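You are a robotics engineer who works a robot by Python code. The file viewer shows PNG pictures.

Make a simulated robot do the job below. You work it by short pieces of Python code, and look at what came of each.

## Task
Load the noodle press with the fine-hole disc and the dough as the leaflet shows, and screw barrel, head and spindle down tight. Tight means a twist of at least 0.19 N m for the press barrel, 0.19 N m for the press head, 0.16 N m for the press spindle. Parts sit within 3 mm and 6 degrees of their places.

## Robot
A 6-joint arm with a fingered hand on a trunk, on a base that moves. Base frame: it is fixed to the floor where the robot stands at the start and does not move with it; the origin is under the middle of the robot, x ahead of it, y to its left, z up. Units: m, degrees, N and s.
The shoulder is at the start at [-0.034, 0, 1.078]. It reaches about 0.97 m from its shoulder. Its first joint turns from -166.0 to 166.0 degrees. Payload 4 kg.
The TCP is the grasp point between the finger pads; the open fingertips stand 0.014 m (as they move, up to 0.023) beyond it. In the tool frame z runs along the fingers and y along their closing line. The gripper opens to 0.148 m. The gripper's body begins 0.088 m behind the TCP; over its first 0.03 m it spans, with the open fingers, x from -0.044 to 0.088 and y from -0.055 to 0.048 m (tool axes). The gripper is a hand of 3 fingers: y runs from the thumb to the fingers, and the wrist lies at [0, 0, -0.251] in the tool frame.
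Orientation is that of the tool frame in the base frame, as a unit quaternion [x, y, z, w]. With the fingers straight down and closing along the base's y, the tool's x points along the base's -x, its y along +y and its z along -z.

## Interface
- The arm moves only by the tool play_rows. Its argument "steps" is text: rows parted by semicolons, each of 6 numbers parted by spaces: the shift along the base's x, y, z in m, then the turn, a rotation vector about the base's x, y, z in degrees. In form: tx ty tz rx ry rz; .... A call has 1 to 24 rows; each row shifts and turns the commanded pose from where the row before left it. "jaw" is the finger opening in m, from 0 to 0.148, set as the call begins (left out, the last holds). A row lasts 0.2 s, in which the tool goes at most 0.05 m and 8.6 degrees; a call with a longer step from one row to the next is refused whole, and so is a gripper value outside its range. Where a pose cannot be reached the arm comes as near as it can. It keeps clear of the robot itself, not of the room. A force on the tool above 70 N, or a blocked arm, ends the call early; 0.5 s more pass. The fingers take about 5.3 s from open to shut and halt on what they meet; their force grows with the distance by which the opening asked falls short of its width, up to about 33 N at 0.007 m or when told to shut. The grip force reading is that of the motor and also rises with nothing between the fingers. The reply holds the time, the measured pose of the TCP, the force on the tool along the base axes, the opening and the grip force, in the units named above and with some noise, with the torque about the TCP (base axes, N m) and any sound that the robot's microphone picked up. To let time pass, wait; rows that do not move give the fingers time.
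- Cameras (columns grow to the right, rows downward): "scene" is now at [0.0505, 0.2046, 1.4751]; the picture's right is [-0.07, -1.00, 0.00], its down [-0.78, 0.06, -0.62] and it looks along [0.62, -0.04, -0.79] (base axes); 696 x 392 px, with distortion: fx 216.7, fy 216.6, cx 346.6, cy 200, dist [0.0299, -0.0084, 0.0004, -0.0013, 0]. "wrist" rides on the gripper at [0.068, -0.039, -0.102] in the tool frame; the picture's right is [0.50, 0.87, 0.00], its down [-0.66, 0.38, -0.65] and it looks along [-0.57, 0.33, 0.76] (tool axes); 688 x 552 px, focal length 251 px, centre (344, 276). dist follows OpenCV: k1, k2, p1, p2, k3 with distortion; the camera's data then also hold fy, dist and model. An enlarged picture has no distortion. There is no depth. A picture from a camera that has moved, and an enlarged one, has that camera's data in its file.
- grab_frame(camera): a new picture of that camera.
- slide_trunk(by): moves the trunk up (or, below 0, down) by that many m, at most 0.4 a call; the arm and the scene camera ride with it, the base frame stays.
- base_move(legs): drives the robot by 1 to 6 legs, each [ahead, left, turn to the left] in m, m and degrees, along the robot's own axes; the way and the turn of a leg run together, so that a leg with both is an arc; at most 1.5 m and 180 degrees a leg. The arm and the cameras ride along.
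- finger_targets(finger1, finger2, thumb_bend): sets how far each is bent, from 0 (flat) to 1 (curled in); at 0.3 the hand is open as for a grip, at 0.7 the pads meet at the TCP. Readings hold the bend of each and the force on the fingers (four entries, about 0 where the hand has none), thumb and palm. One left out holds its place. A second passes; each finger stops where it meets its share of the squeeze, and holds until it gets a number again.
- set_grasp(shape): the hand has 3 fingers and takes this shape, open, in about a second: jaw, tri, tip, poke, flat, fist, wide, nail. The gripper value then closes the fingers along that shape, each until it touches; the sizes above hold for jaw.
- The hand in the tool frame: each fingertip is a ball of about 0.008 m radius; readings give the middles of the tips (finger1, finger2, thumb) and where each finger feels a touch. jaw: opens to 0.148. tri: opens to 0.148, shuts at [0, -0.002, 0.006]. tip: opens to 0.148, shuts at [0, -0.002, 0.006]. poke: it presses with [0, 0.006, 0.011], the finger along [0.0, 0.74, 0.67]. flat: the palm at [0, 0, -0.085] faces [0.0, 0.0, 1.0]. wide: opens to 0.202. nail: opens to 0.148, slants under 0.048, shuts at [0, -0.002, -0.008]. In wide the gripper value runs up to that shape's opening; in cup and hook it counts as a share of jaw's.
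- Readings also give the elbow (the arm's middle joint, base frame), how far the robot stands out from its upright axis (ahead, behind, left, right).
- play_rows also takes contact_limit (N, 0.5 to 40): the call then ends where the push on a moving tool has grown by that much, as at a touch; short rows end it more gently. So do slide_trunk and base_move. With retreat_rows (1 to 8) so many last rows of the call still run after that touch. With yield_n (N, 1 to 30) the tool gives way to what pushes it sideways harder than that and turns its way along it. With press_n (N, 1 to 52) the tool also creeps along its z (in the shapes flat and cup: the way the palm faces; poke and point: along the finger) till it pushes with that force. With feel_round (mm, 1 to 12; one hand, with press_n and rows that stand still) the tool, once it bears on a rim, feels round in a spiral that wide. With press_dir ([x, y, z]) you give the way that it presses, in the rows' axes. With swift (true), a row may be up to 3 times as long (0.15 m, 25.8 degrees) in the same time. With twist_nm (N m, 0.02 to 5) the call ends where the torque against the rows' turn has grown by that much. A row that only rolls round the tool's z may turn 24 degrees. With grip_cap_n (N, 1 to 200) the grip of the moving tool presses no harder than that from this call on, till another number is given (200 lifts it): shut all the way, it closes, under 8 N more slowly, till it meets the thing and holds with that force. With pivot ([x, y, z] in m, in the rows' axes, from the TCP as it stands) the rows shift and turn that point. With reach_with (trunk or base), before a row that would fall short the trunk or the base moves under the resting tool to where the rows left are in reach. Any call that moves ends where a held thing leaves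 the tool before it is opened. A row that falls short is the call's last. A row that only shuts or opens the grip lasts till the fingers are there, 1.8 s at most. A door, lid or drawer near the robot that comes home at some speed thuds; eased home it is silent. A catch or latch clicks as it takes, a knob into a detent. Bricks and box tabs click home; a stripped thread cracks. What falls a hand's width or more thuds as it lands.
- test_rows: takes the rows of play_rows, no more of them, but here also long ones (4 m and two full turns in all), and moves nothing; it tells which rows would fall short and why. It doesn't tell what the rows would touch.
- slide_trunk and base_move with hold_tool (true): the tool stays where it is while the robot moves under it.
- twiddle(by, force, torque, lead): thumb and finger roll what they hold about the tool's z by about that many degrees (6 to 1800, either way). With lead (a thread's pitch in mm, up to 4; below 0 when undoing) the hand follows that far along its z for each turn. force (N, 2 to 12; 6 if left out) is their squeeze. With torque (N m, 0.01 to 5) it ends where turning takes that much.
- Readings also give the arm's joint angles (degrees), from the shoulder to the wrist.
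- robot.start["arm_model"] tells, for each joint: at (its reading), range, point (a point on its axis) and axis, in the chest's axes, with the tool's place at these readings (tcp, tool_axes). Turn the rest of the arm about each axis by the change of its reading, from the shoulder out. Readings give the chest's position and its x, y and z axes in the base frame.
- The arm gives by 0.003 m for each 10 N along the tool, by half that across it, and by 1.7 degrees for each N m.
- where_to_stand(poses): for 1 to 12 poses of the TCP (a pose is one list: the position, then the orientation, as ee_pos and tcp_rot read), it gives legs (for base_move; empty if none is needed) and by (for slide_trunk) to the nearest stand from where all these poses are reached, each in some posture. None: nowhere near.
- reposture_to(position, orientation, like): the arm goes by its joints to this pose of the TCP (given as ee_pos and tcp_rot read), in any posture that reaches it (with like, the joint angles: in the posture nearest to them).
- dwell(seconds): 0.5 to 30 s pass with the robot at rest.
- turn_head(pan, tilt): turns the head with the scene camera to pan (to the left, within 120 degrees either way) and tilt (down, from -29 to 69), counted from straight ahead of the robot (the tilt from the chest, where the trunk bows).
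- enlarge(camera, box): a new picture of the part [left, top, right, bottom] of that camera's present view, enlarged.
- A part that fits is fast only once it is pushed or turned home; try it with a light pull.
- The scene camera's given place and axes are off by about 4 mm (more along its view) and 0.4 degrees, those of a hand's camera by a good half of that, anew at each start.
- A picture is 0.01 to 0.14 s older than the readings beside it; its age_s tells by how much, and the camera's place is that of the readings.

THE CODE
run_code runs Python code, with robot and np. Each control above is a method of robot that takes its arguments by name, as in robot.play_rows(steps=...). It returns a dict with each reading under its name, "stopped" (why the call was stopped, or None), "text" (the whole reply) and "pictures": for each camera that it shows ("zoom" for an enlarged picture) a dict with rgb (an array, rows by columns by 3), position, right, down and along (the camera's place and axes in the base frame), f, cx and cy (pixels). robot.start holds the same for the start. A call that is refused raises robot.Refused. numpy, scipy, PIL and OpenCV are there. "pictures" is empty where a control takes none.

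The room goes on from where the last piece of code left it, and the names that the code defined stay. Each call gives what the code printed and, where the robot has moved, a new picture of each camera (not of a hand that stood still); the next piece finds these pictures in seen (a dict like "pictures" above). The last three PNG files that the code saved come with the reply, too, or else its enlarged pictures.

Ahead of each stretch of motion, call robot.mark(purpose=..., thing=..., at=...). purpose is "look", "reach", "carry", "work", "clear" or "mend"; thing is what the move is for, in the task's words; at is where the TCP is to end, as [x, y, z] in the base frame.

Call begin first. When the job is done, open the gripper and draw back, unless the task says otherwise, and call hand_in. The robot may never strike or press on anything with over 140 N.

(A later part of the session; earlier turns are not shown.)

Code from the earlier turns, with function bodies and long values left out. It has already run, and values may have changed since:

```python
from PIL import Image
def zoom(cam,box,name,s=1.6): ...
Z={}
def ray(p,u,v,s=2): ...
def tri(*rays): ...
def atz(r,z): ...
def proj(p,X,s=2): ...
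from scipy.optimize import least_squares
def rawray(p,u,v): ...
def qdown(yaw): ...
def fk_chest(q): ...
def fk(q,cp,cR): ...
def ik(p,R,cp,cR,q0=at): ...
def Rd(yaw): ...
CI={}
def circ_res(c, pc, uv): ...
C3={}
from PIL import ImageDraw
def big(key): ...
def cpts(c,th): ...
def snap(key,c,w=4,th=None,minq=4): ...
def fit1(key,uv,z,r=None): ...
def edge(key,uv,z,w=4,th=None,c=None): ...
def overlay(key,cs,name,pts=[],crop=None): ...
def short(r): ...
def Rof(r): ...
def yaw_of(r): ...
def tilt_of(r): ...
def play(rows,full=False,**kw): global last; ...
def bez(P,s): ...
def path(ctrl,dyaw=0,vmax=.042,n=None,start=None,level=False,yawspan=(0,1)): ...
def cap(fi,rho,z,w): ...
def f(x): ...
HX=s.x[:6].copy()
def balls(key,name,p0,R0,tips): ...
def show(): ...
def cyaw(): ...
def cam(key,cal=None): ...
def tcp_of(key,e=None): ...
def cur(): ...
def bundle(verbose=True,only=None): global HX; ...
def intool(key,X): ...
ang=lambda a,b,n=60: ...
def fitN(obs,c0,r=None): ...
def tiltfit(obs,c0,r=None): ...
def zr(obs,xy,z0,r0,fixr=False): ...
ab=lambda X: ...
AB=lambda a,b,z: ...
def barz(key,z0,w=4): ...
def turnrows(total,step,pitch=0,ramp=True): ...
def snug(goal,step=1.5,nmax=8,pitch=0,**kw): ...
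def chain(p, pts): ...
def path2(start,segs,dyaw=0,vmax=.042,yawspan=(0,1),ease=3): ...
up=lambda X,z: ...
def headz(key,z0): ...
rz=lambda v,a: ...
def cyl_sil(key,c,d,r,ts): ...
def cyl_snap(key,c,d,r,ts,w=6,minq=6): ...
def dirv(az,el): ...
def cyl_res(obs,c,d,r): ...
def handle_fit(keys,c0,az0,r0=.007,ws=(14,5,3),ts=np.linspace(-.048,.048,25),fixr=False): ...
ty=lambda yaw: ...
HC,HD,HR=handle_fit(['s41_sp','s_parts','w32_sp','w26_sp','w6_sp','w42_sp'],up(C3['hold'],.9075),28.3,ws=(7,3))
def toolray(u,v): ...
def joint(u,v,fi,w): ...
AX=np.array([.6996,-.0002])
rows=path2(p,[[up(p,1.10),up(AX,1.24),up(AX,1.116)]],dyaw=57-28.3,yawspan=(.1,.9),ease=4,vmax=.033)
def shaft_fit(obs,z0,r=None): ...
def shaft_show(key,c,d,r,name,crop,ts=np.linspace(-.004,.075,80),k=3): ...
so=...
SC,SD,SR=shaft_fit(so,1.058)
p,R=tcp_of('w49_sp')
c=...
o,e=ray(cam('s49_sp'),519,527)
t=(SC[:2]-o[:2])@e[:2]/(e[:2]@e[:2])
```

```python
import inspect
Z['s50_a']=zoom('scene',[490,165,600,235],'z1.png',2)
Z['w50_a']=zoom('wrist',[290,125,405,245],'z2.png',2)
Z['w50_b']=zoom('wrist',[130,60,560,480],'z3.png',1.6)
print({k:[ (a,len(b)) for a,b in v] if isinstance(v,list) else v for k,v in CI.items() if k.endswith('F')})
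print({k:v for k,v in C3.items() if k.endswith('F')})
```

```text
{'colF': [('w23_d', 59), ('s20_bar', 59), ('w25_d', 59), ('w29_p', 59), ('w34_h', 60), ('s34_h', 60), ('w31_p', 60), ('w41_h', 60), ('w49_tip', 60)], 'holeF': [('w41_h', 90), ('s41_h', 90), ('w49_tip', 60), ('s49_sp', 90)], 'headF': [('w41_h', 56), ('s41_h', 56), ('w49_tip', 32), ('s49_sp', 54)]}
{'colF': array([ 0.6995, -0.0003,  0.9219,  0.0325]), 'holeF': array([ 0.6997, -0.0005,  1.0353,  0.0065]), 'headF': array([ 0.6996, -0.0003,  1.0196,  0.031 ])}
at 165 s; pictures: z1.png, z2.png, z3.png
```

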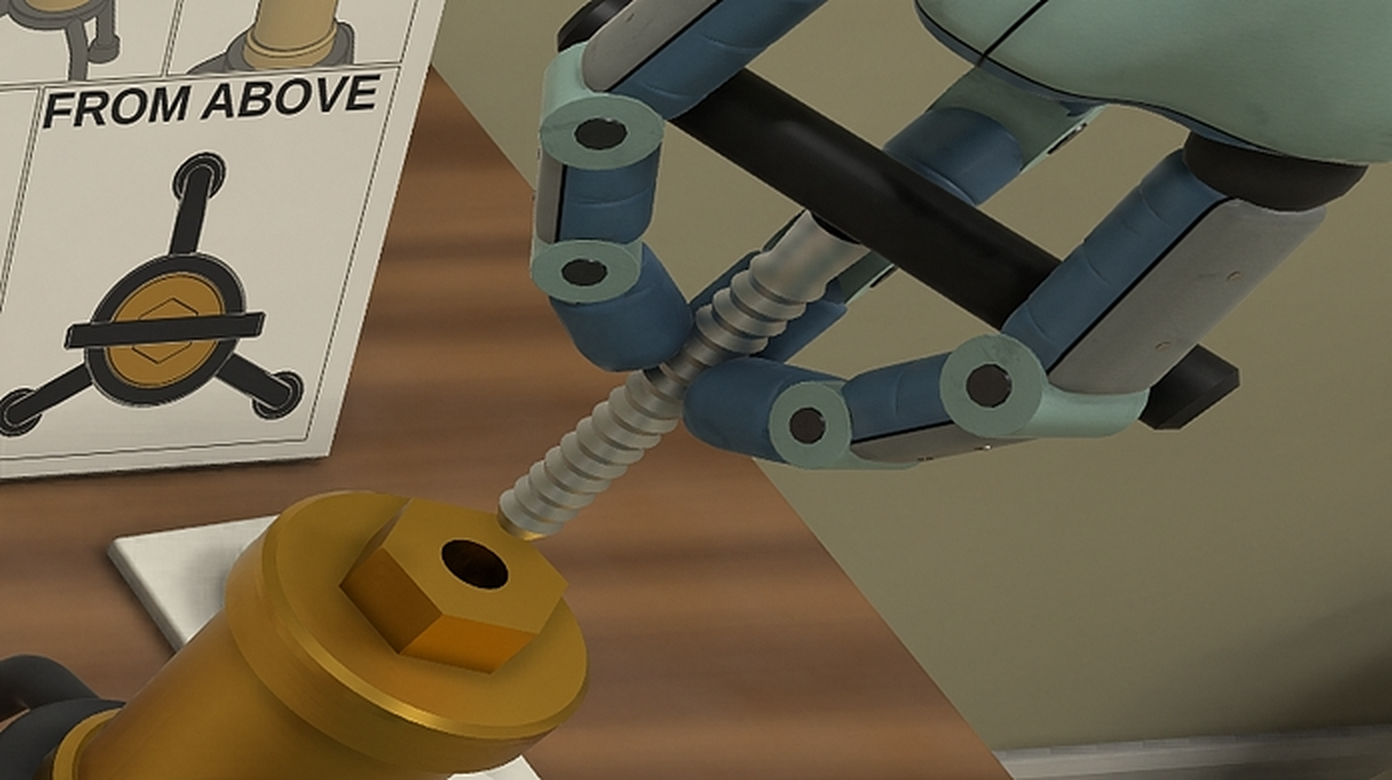

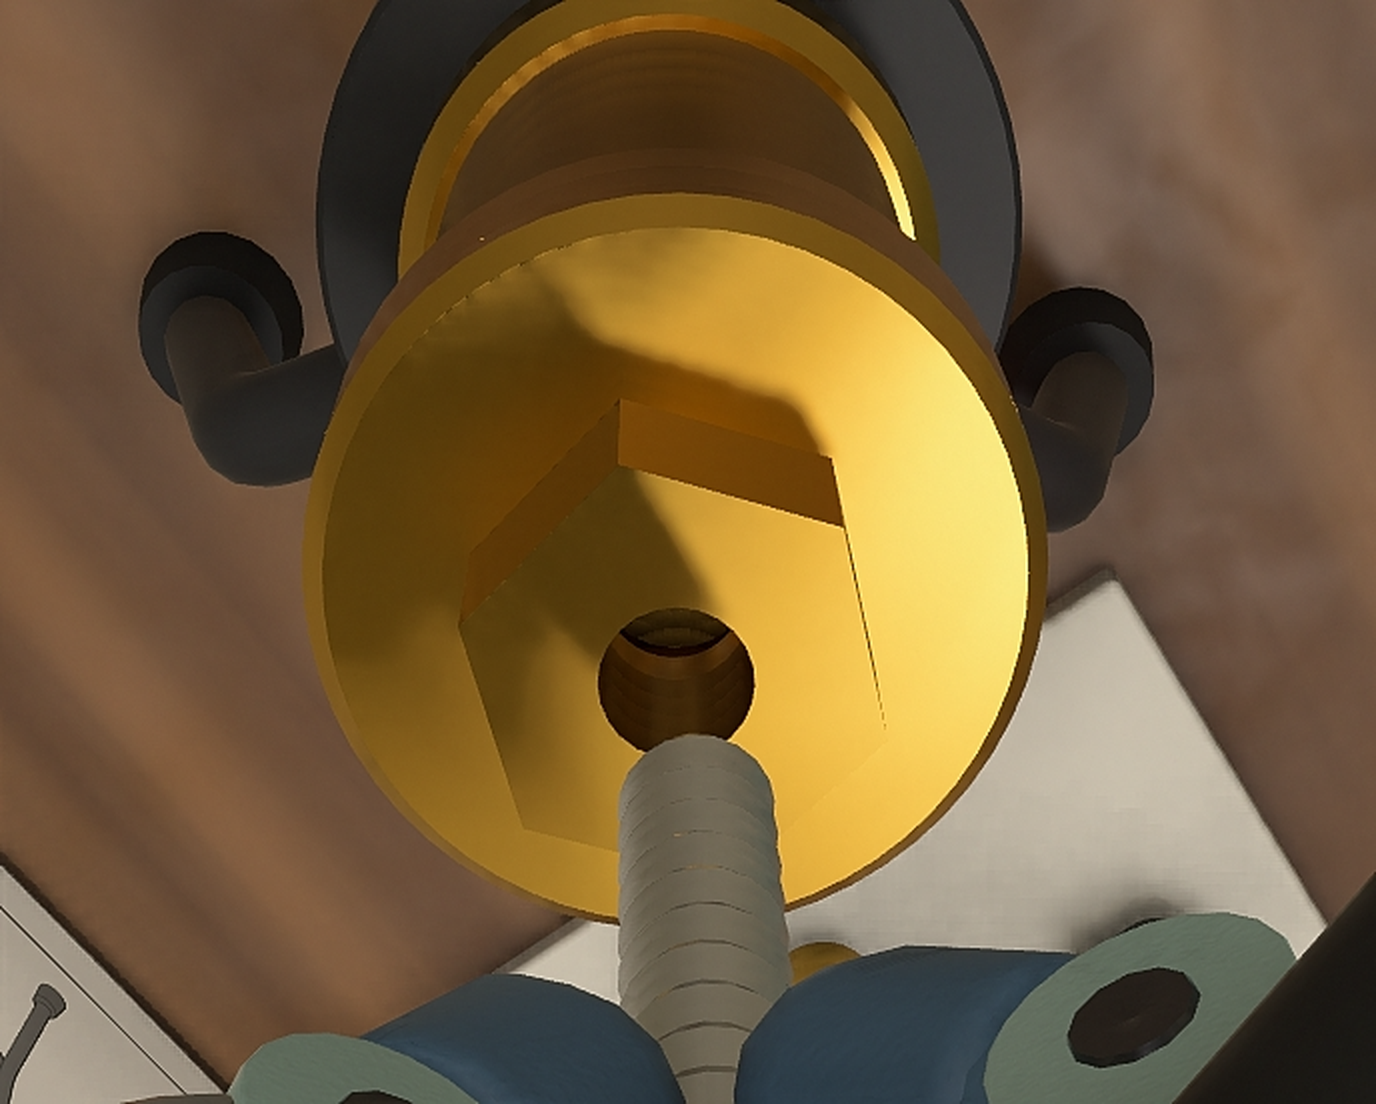

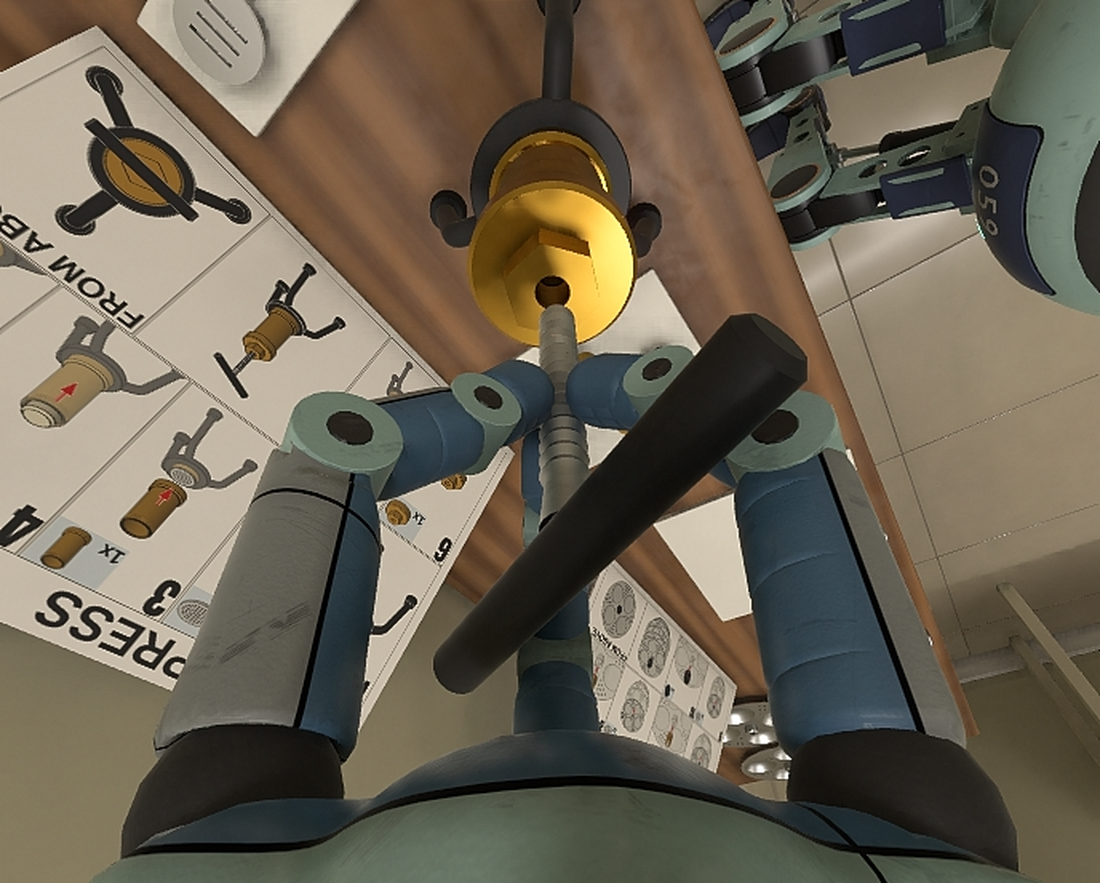

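```python
robot.mark(purpose='carry',thing='press spindle',at=[0.7015,-0.0006,1.097])
play([[.0008,-.0005,-.004,.36,.42,0],[.0005,-.0003,-.005,.24,.28,0],[0,0,-.003,0,0,0],[0,0,-.0015,0,0,0]],pivot=[-.001,-.0002,-.063],contact_limit=3)
show()
Z['s51_a']=zoom('scene',[505,195,565,233],'z1.png',2)
Z['w51_a']=zoom('wrist',[290,125,405,245],'z2.png',2)
```

```text
t 165.7 stop None pos [0.7023, -0.0001, 1.1017] yaw/tilt 56.98 [-0.93  0.28] F [0.1, 0.3, -0.9] T [0.02, 0.0, 0.02] w 0.0091 ff 12.1 q7 -157.1
tcp [ 701.82    0.76 1102.58] yaw 57.12 tilt [-1.    0.46]
at 166 s; pictures: scene, wrist, z1.png, z2.png
```

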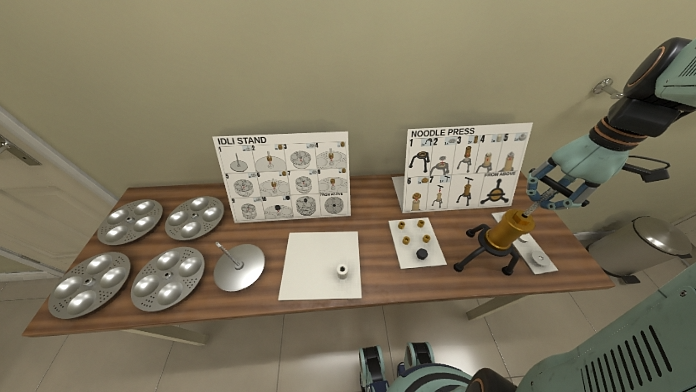

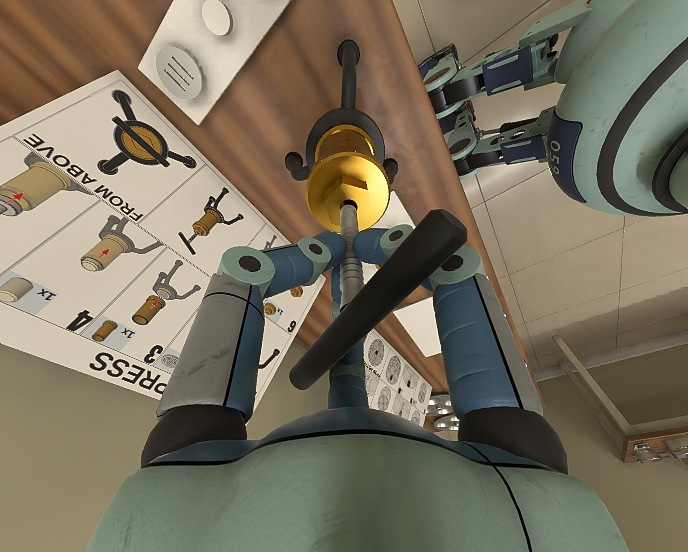

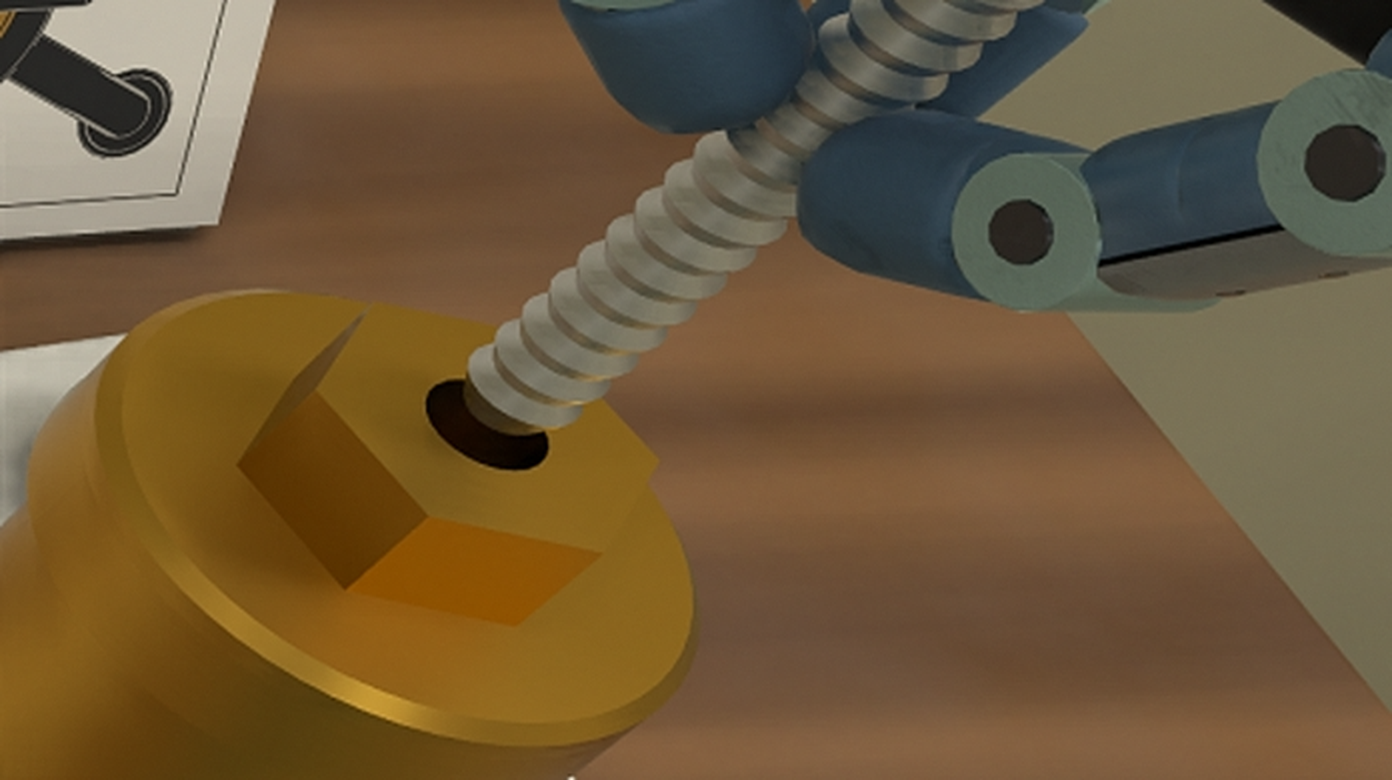

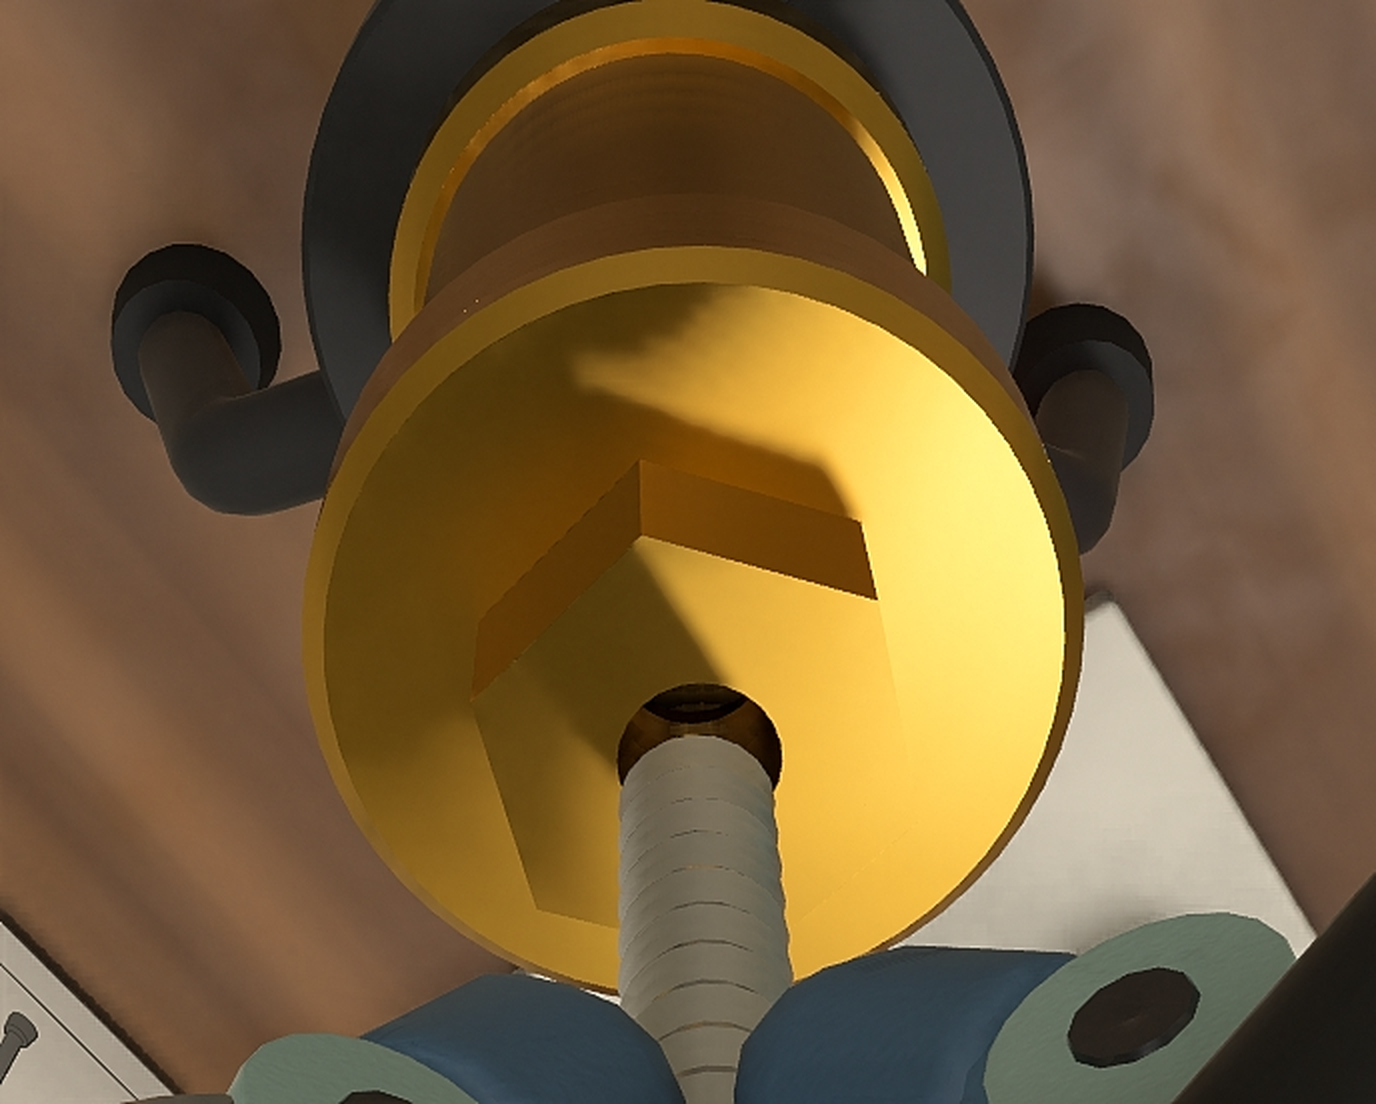

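```python
def ring(key,c,th,ws=(14,5,2)):
    c=np.array(c,float)
    for w in ws:
        e=snap(key,c,w,th)
        s=least_squares(lambda x:circ_res(np.r_[x,c[2:]],cam(key),e),c[:2],x_scale=1e-3,loss='cauchy',f_scale=1.)
        c[:2]=s.x
    print(key,c*1e3,len(e),np.median(abs(s.fun)));return c
cw=ring('w51_a',C3['holeF'],np.radians(np.linspace(175,365,40)))
cs=ring('s51_a',C3['holeF'],np.radians(np.linspace(50,260,40)),ws=(25,8,3))
for k,c,nm,crop in [('w51_a',cw,'z1.png',(540,640,860,1000)),('s51_a',cs,'z2.png',(380,100,860,500))]:
    shaft_show(k,c[:3],np.array([0,0,1.]),.006,nm,crop,ts=np.linspace(0,.05,51))
```

```text
w51_a [ 699.3248    1.4576 1035.2587    6.4945] 40 0.21468761990737628
s51_a [ 699.4914   -0.3028 1035.2587    6.4945] 40 0.12492800004608257
at 166 s; pictures: z1.png, z2.png
```

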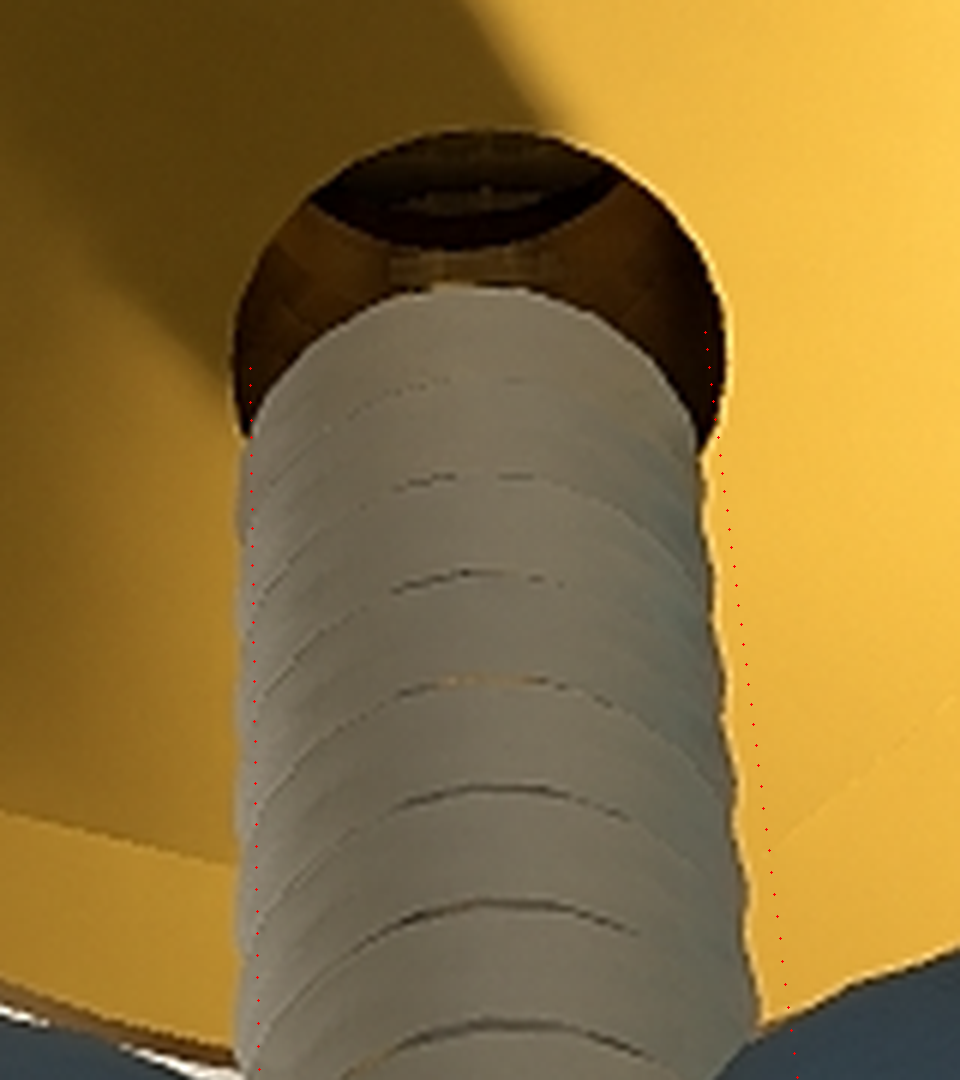

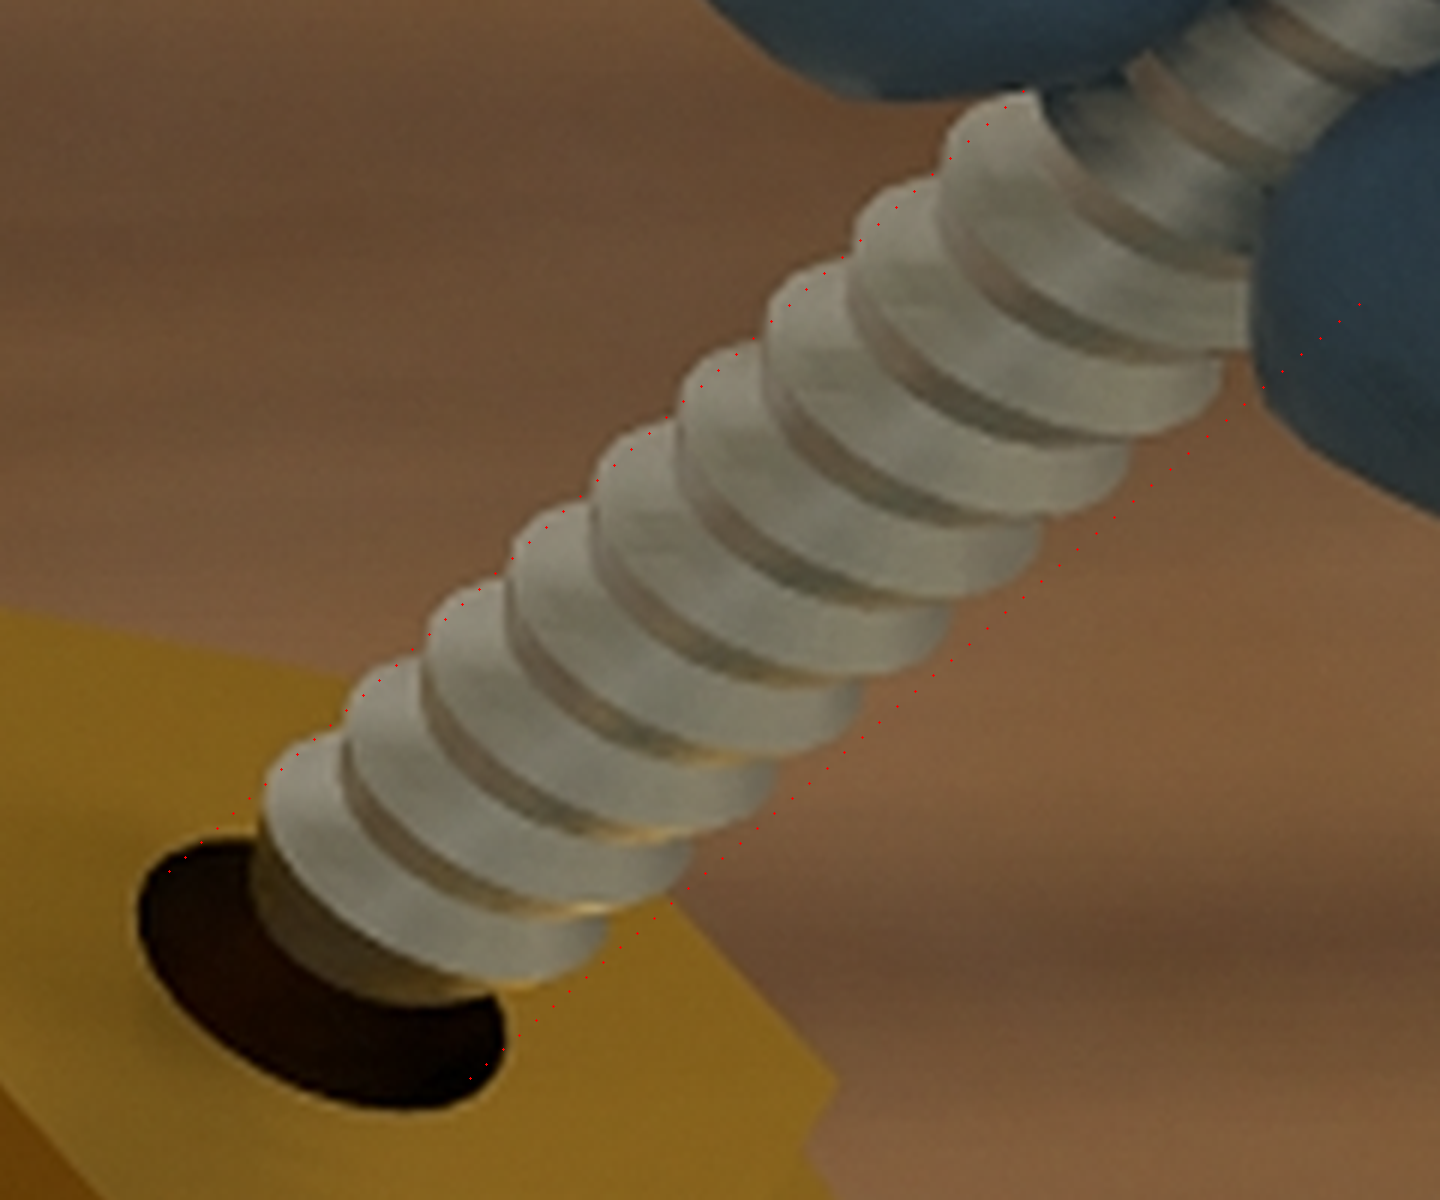

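```python
play([[-.00035,-.0002,-.0015,0,0,0]]+[[0,0,-.0015,0,0,0]]*15,contact_limit=3,full=True)
show()
Z['s52_a']=zoom('scene',[490,175,600,245],'z1.png',2)
Z['w52_a']=zoom('wrist',[290,135,405,255],'z2.png',2)
```

```text
time: 167.4
ee_pos: [0.7028, -0.001, 1.095]
tcp_rot: [-0.477, 0.879, 0.007, -0.005]
ft_force: [-0.8, 0.4, -2.7]
wrist_torque: [0.03, 0.02, -0.05]
width: 0.0091
finger_force: 12.1
shape: jaw
bend: [0.68, 0.68, 0.68]
finger forces: [10.1, 9.1, 0.0, 0.1, 9.1, 0.0]
fingertips: [[0.0113, 0.0067, 0.0048], [-0.0109, 0.0058, 0.0046], [0.0006, -0.0085, 0.004]]
touch: [[0.0055, 0.0043, 0.0046], [-0.0048, 0.0038, 0.0048], [-0.0002, -0.0035, 0.0051]]
joint angles: [39.6, 2.1, 0.0, 102.5, 6.8, 69.2, -157.2]
elbow: [0.3754, 0.051, 1.4359]
joints allow a turn about the tool's z of: [330.0, -10.0]
trunk travel left (down, up): [-0.23, 0.087]
robot x, y, heading: [0.3009, 0.0435, 31.5]
stands out: [0.375, 0.301, 0.34, 0.342]
chest position: [0.2477, 0.0105, 1.0824]
chest axes: [[0.8393, 0.5177, -0.1661], [-0.525, 0.8511, 0.0], [0.1414, 0.0872, 0.9861]]
head pan, tilt: [-4.1, 51.8]
stopped in row 6: the force on the tool changed by as much as was asked; the commanded pose now lies on the row's line, as far along as the tool got
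tcp [ 700.44   -1.42 1095.99] yaw 57.11 tilt [-0.95  0.47]
at 167 s; pictures: scene, wrist, z1.png, z2.png
```

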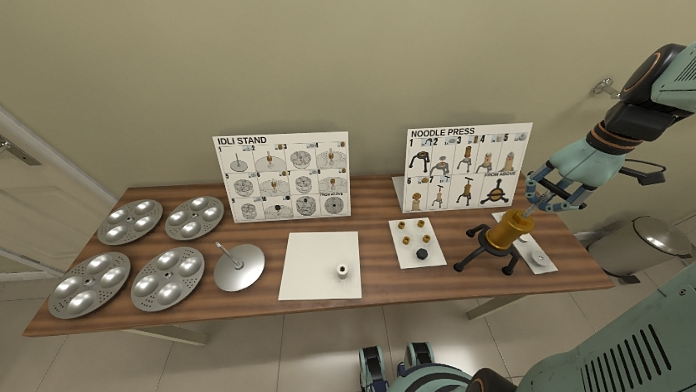

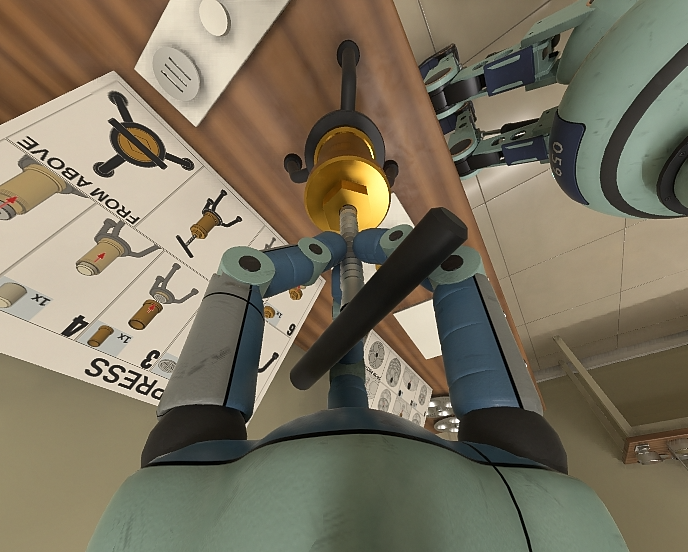

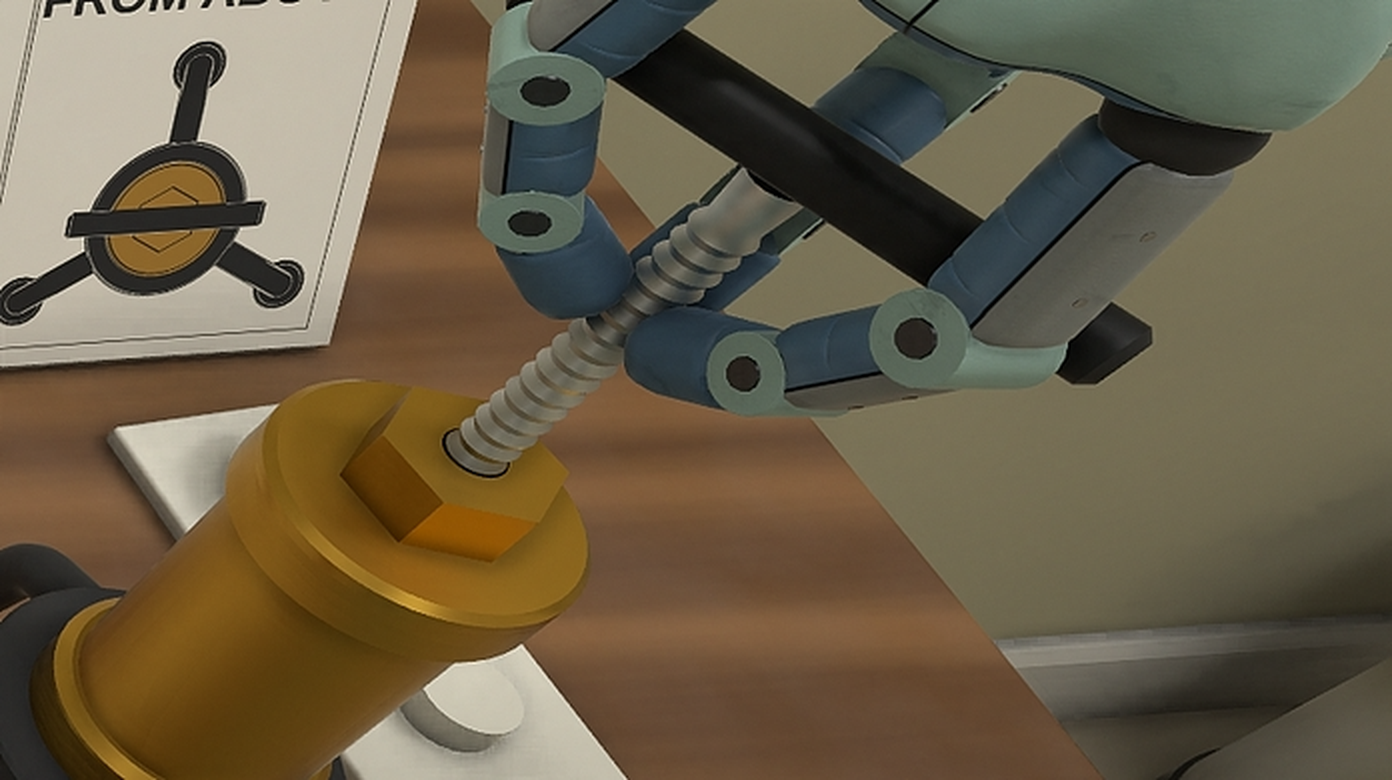

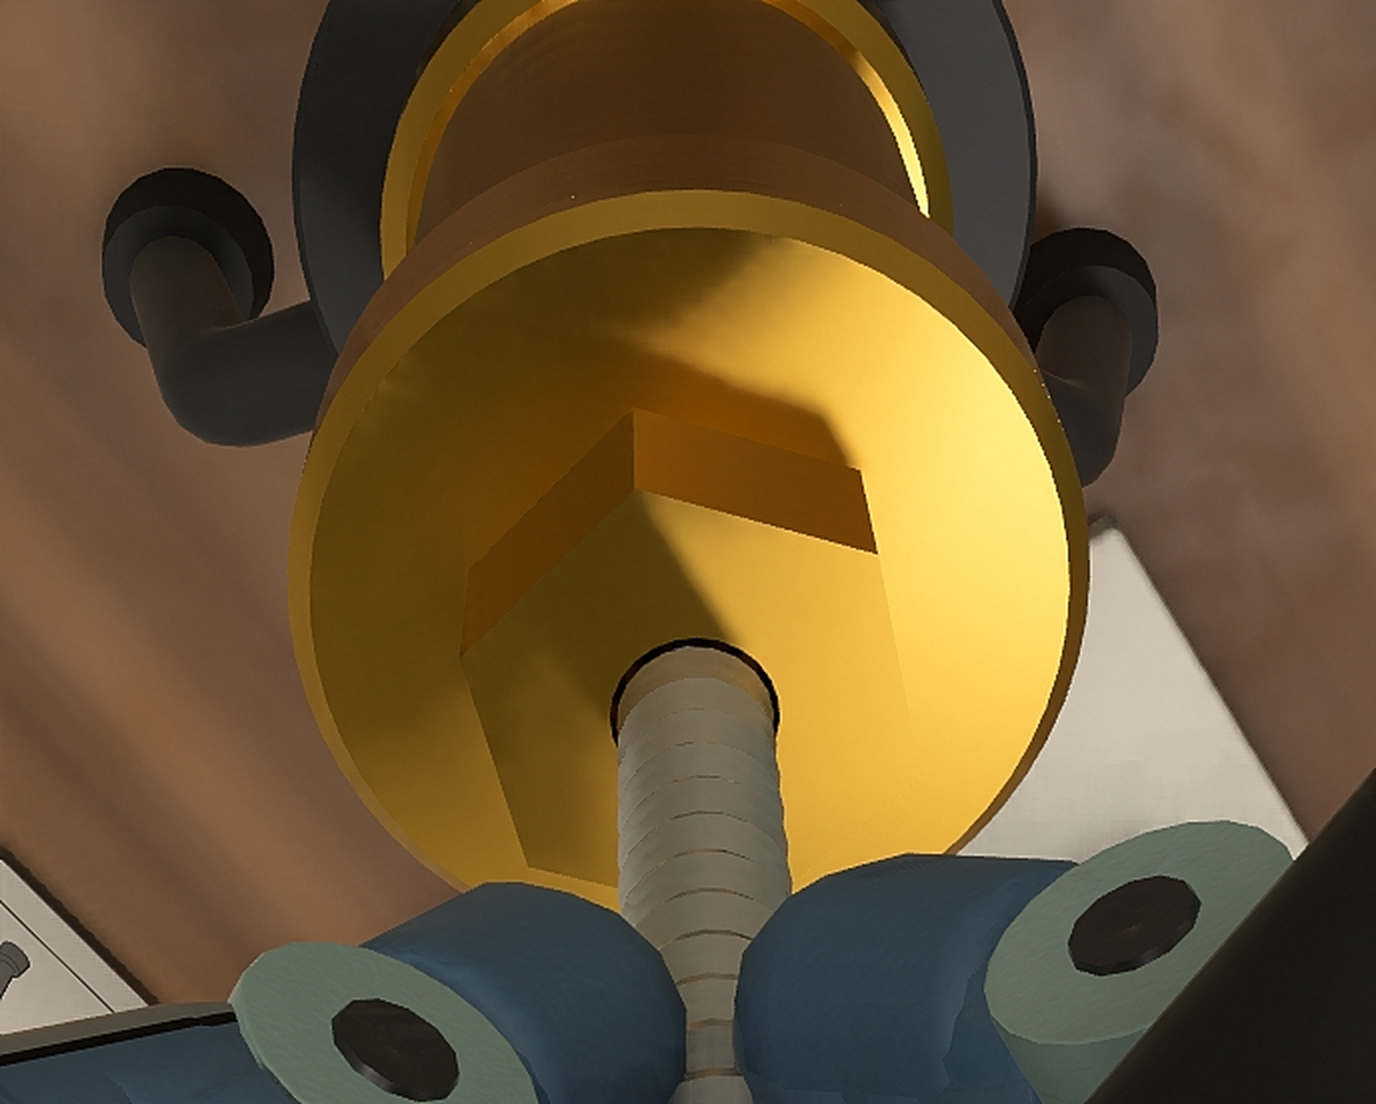

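```python
robot.mark(purpose='work',thing='press spindle',at=[0.7013,0.0003,1.091])
rows=turnrows(-318,14)
print(len(rows))
try:
    play(rows,pivot=[-.0017,.0004,0],press_n=2.5,press_dir=[0,0,-1],twist_nm=.16,full=True)
except robot.Refused as e:
    print('refused',e)
show()
Z['s53_a']=zoom('scene',[490,175,600,245],'z1.png',2)
Z['w53_a']=zoom('wrist',[230,140,490,400],'z2.png',2)
```

```text
24
time: 172.7
ee_pos: [0.7019, 0.0009, 1.091]
tcp_rot: [0.759, -0.651, -0.006, 0.005]
ft_force: [-0.4, 1.2, 2.2]
wrist_torque: [-0.01, -0.04, 0.03]
width: 0.009
finger_force: 11.9
shape: jaw
bend: [0.69, 0.68, 0.68]
finger forces: [11.2, 10.6, 0.0, 0.0, 10.1, 0.0]
fingertips: [[0.0098, 0.006, 0.0049], [-0.0111, 0.0058, 0.005], [0.0006, -0.0085, 0.004]]
touch: [[0.0046, 0.0056, 0.0045], [-0.0062, 0.0035, 0.0047], [-0.001, -0.0036, 0.0039]]
joint angles: [39.1, 2.2, 0.0, 103.1, 6.4, 68.2, 161.8]
elbow: [0.3753, 0.051, 1.4374]
joints allow a turn about the tool's z of: [10.0, -330.0]
trunk travel left (down, up): [-0.23, 0.087]
robot x, y, heading: [0.3009, 0.0434, 31.5]
stands out: [0.377, 0.301, 0.34, 0.356]
chest position: [0.2475, 0.0104, 1.0825]
chest axes: [[0.8393, 0.5177, -0.166], [-0.5249, 0.8511, 0.0], [0.1413, 0.0871, 0.9861]]
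head pan, tilt: [-4.1, 51.8]
tcp [ 701.99   -0.54 1091.54] yaw 98.55 tilt [-0.87  0.09]
at 173 s; pictures: scene, wrist, z1.png, z2.png
```

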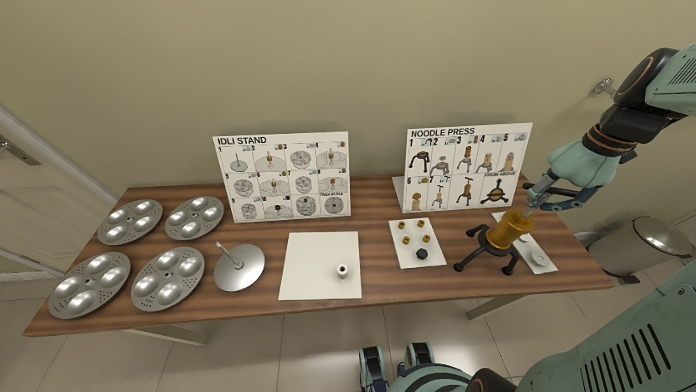

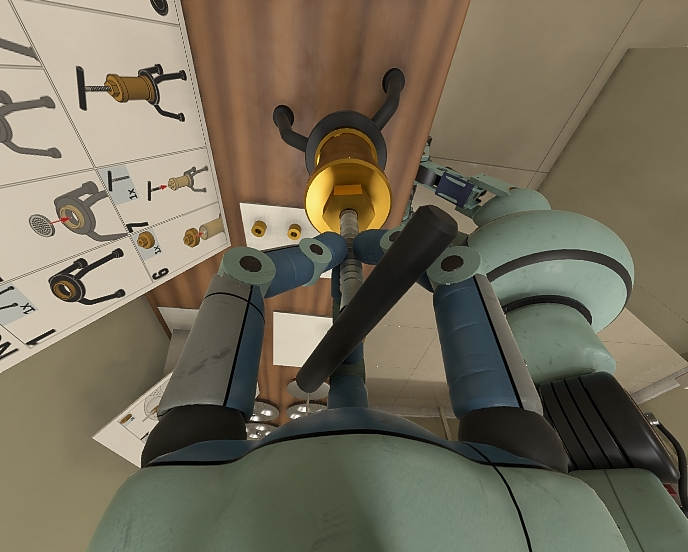

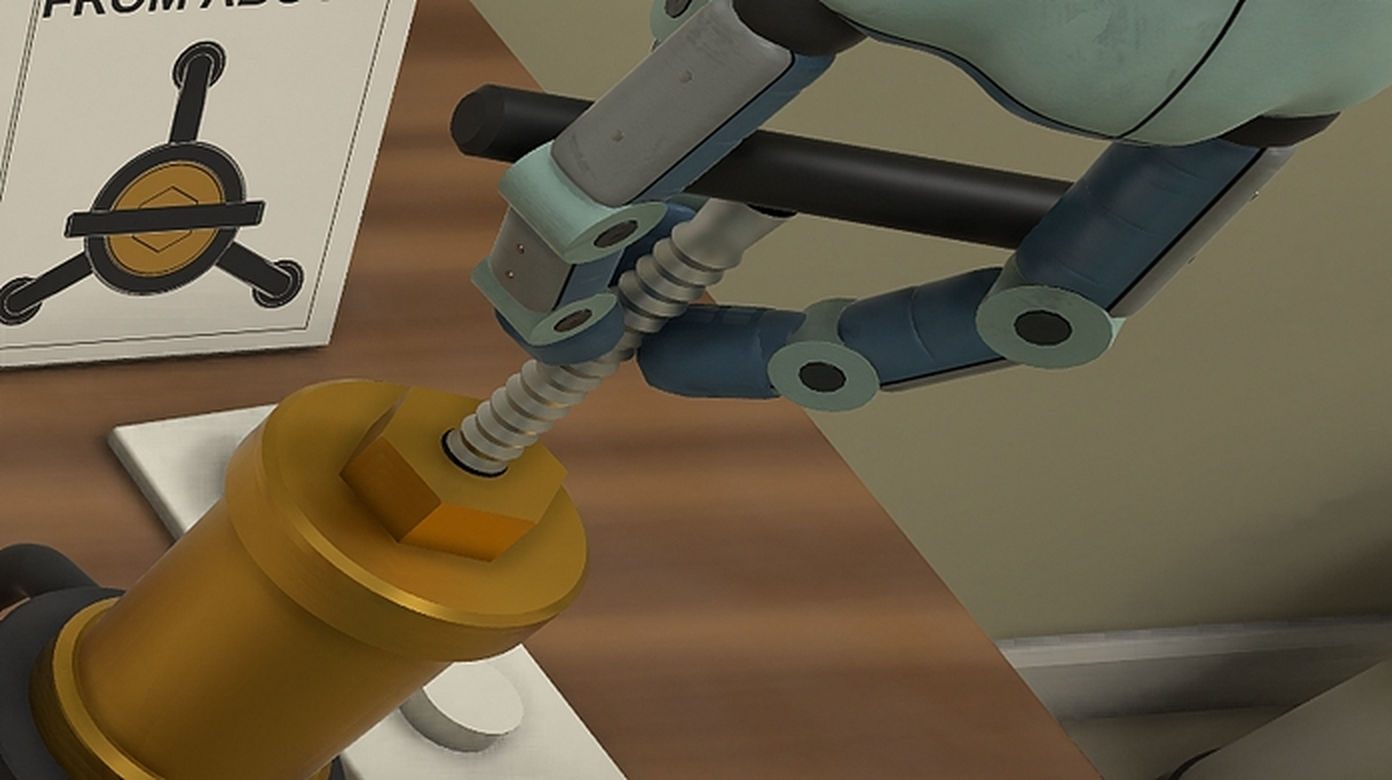

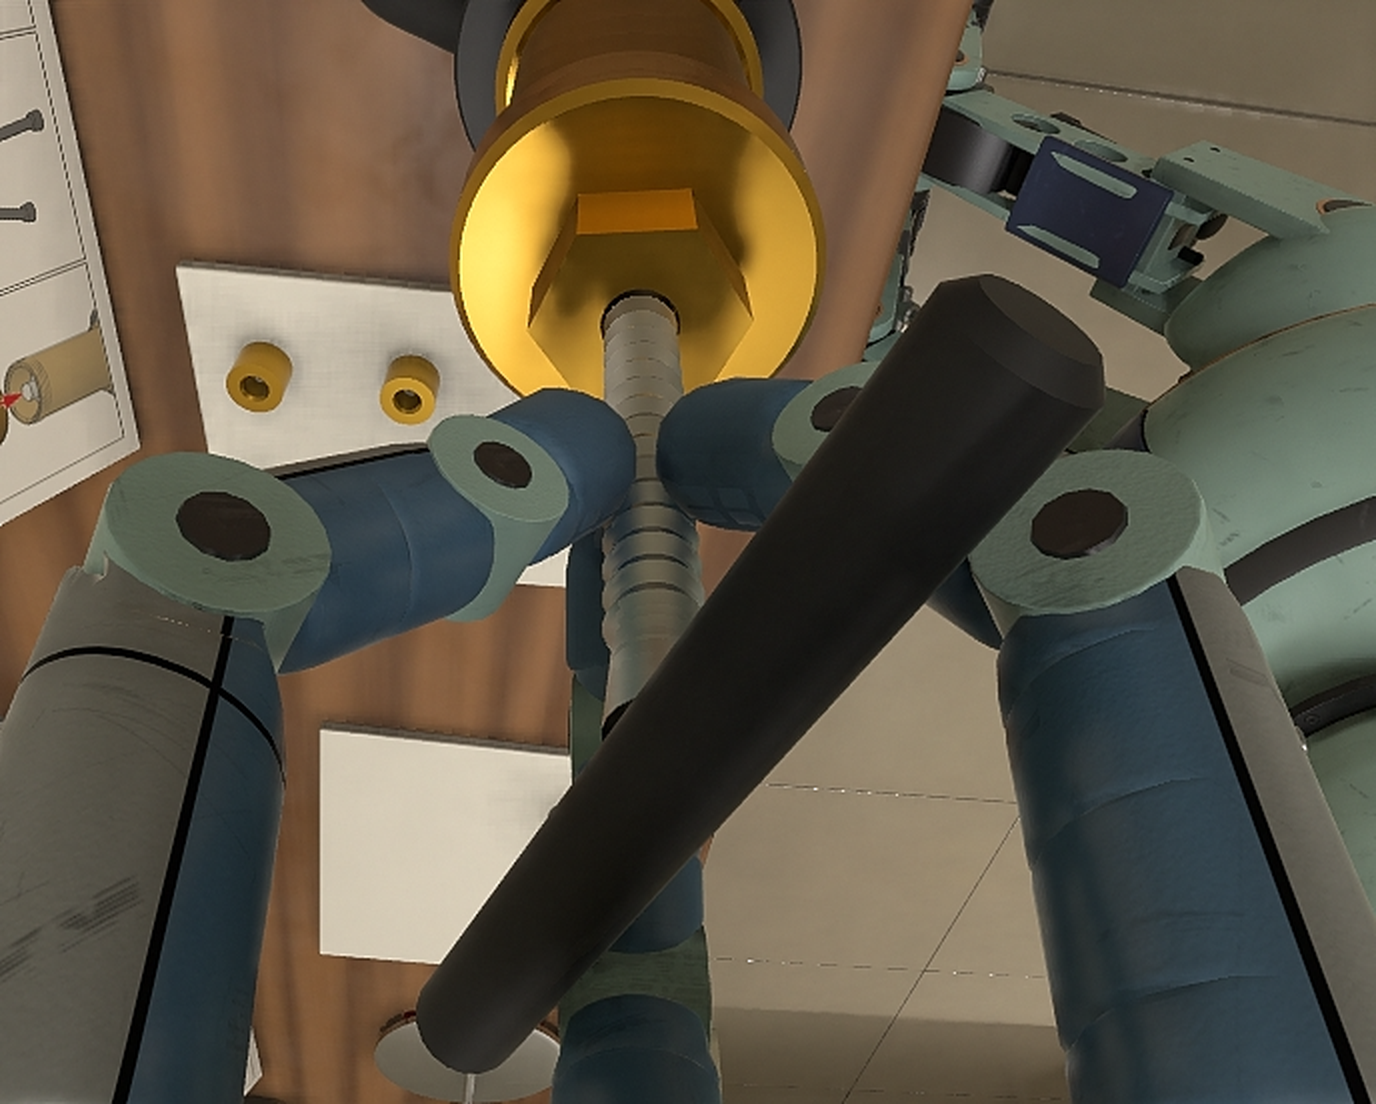

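```python
c,d,r=handle_fit(['w53_a','s53_a'],np.array([AX[0],AX[1],1.129]),103,r0=HR,fixr=True,ws=(25,10,4))
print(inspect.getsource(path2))
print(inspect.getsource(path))
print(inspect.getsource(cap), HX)
```

```text
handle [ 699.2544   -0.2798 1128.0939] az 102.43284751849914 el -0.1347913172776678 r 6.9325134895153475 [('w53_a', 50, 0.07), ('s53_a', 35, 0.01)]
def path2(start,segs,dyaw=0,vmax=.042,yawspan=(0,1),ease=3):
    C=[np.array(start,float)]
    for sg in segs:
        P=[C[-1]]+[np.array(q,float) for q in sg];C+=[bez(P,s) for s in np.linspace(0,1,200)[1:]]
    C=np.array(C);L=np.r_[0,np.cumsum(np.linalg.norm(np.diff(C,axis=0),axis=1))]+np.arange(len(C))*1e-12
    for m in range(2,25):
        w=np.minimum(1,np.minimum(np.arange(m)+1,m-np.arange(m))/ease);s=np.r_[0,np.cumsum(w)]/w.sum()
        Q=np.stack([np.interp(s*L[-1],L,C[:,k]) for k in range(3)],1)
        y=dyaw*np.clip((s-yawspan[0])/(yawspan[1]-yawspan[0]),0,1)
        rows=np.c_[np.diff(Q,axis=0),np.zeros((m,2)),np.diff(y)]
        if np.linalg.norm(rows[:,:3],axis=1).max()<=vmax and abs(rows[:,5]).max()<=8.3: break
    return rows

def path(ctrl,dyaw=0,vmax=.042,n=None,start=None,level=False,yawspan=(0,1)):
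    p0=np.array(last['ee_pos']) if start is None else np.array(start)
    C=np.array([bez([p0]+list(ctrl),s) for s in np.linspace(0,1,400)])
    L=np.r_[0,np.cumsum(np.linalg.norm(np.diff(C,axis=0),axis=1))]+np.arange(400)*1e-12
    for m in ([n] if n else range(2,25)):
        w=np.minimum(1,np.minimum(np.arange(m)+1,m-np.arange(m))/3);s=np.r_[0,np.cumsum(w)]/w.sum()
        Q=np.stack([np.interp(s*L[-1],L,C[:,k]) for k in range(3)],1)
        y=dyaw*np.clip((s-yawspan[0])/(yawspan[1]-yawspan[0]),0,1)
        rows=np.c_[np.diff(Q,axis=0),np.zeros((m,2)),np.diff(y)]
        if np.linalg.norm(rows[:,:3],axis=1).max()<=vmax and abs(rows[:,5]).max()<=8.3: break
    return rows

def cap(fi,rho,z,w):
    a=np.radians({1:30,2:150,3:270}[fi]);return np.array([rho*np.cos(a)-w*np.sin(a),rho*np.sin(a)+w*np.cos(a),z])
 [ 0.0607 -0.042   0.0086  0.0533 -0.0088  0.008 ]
at 173 s; pictures: none, as the robot has not moved
```

```python
robot.mark(purpose='reach',thing='press spindle',at=[0.7134,0.0156,1.133])
play([[0]*6,[-.0008,-.0002,.004,.01,-.46,1.5],[-.0009,-.0002,.006,.01,-.46,1.5]],jaw=.068,full=True)
show()
Z['s54_a']=zoom('scene',[490,165,600,235],'z1.png',2)
Z['w54_a']=zoom('wrist',[190,120,510,420],'z2.png',2)
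```

```text
time: 174.6
ee_pos: [0.7003, 0.0003, 1.0998]
tcp_rot: [0.776, -0.631, 0.0, 0.0]
ft_force: [0.5, -0.1, -0.3]
wrist_torque: [0.02, -0.03, -0.01]
width: 0.0685
finger_force: 0.0
shape: jaw
bend: [0.52, 0.52, 0.51]
finger forces: [0.0, 0.0, 0.1, 0.0, 0.0, 0.0]
fingertips: [[0.0354, 0.0203, 0.0057], [-0.0351, 0.0214, 0.006], [0.0001, -0.0422, 0.0061]]
joint angles: [39.4, 1.0, 0.0, 103.0, 6.5, 68.6, 158.3]
elbow: [0.367, 0.0485, 1.4429]
joints allow a turn about the tool's z of: [10.0, -330.0]
trunk travel left (down, up): [-0.23, 0.087]
robot x, y, heading: [0.3008, 0.0435, 31.5]
stands out: [0.393, 0.301, 0.34, 0.354]
chest position: [0.2475, 0.0106, 1.0824]
chest axes: [[0.8393, 0.5177, -0.1661], [-0.525, 0.8511, -0.0001], [0.1413, 0.0872, 0.9861]]
head pan, tilt: [-4.1, 51.8]
tcp [ 699.62   -0.58 1100.53] yaw 102.02 tilt [ 0.07 -0.  ]
at 175 s; pictures: scene, wrist, z1.png, z2.png
```

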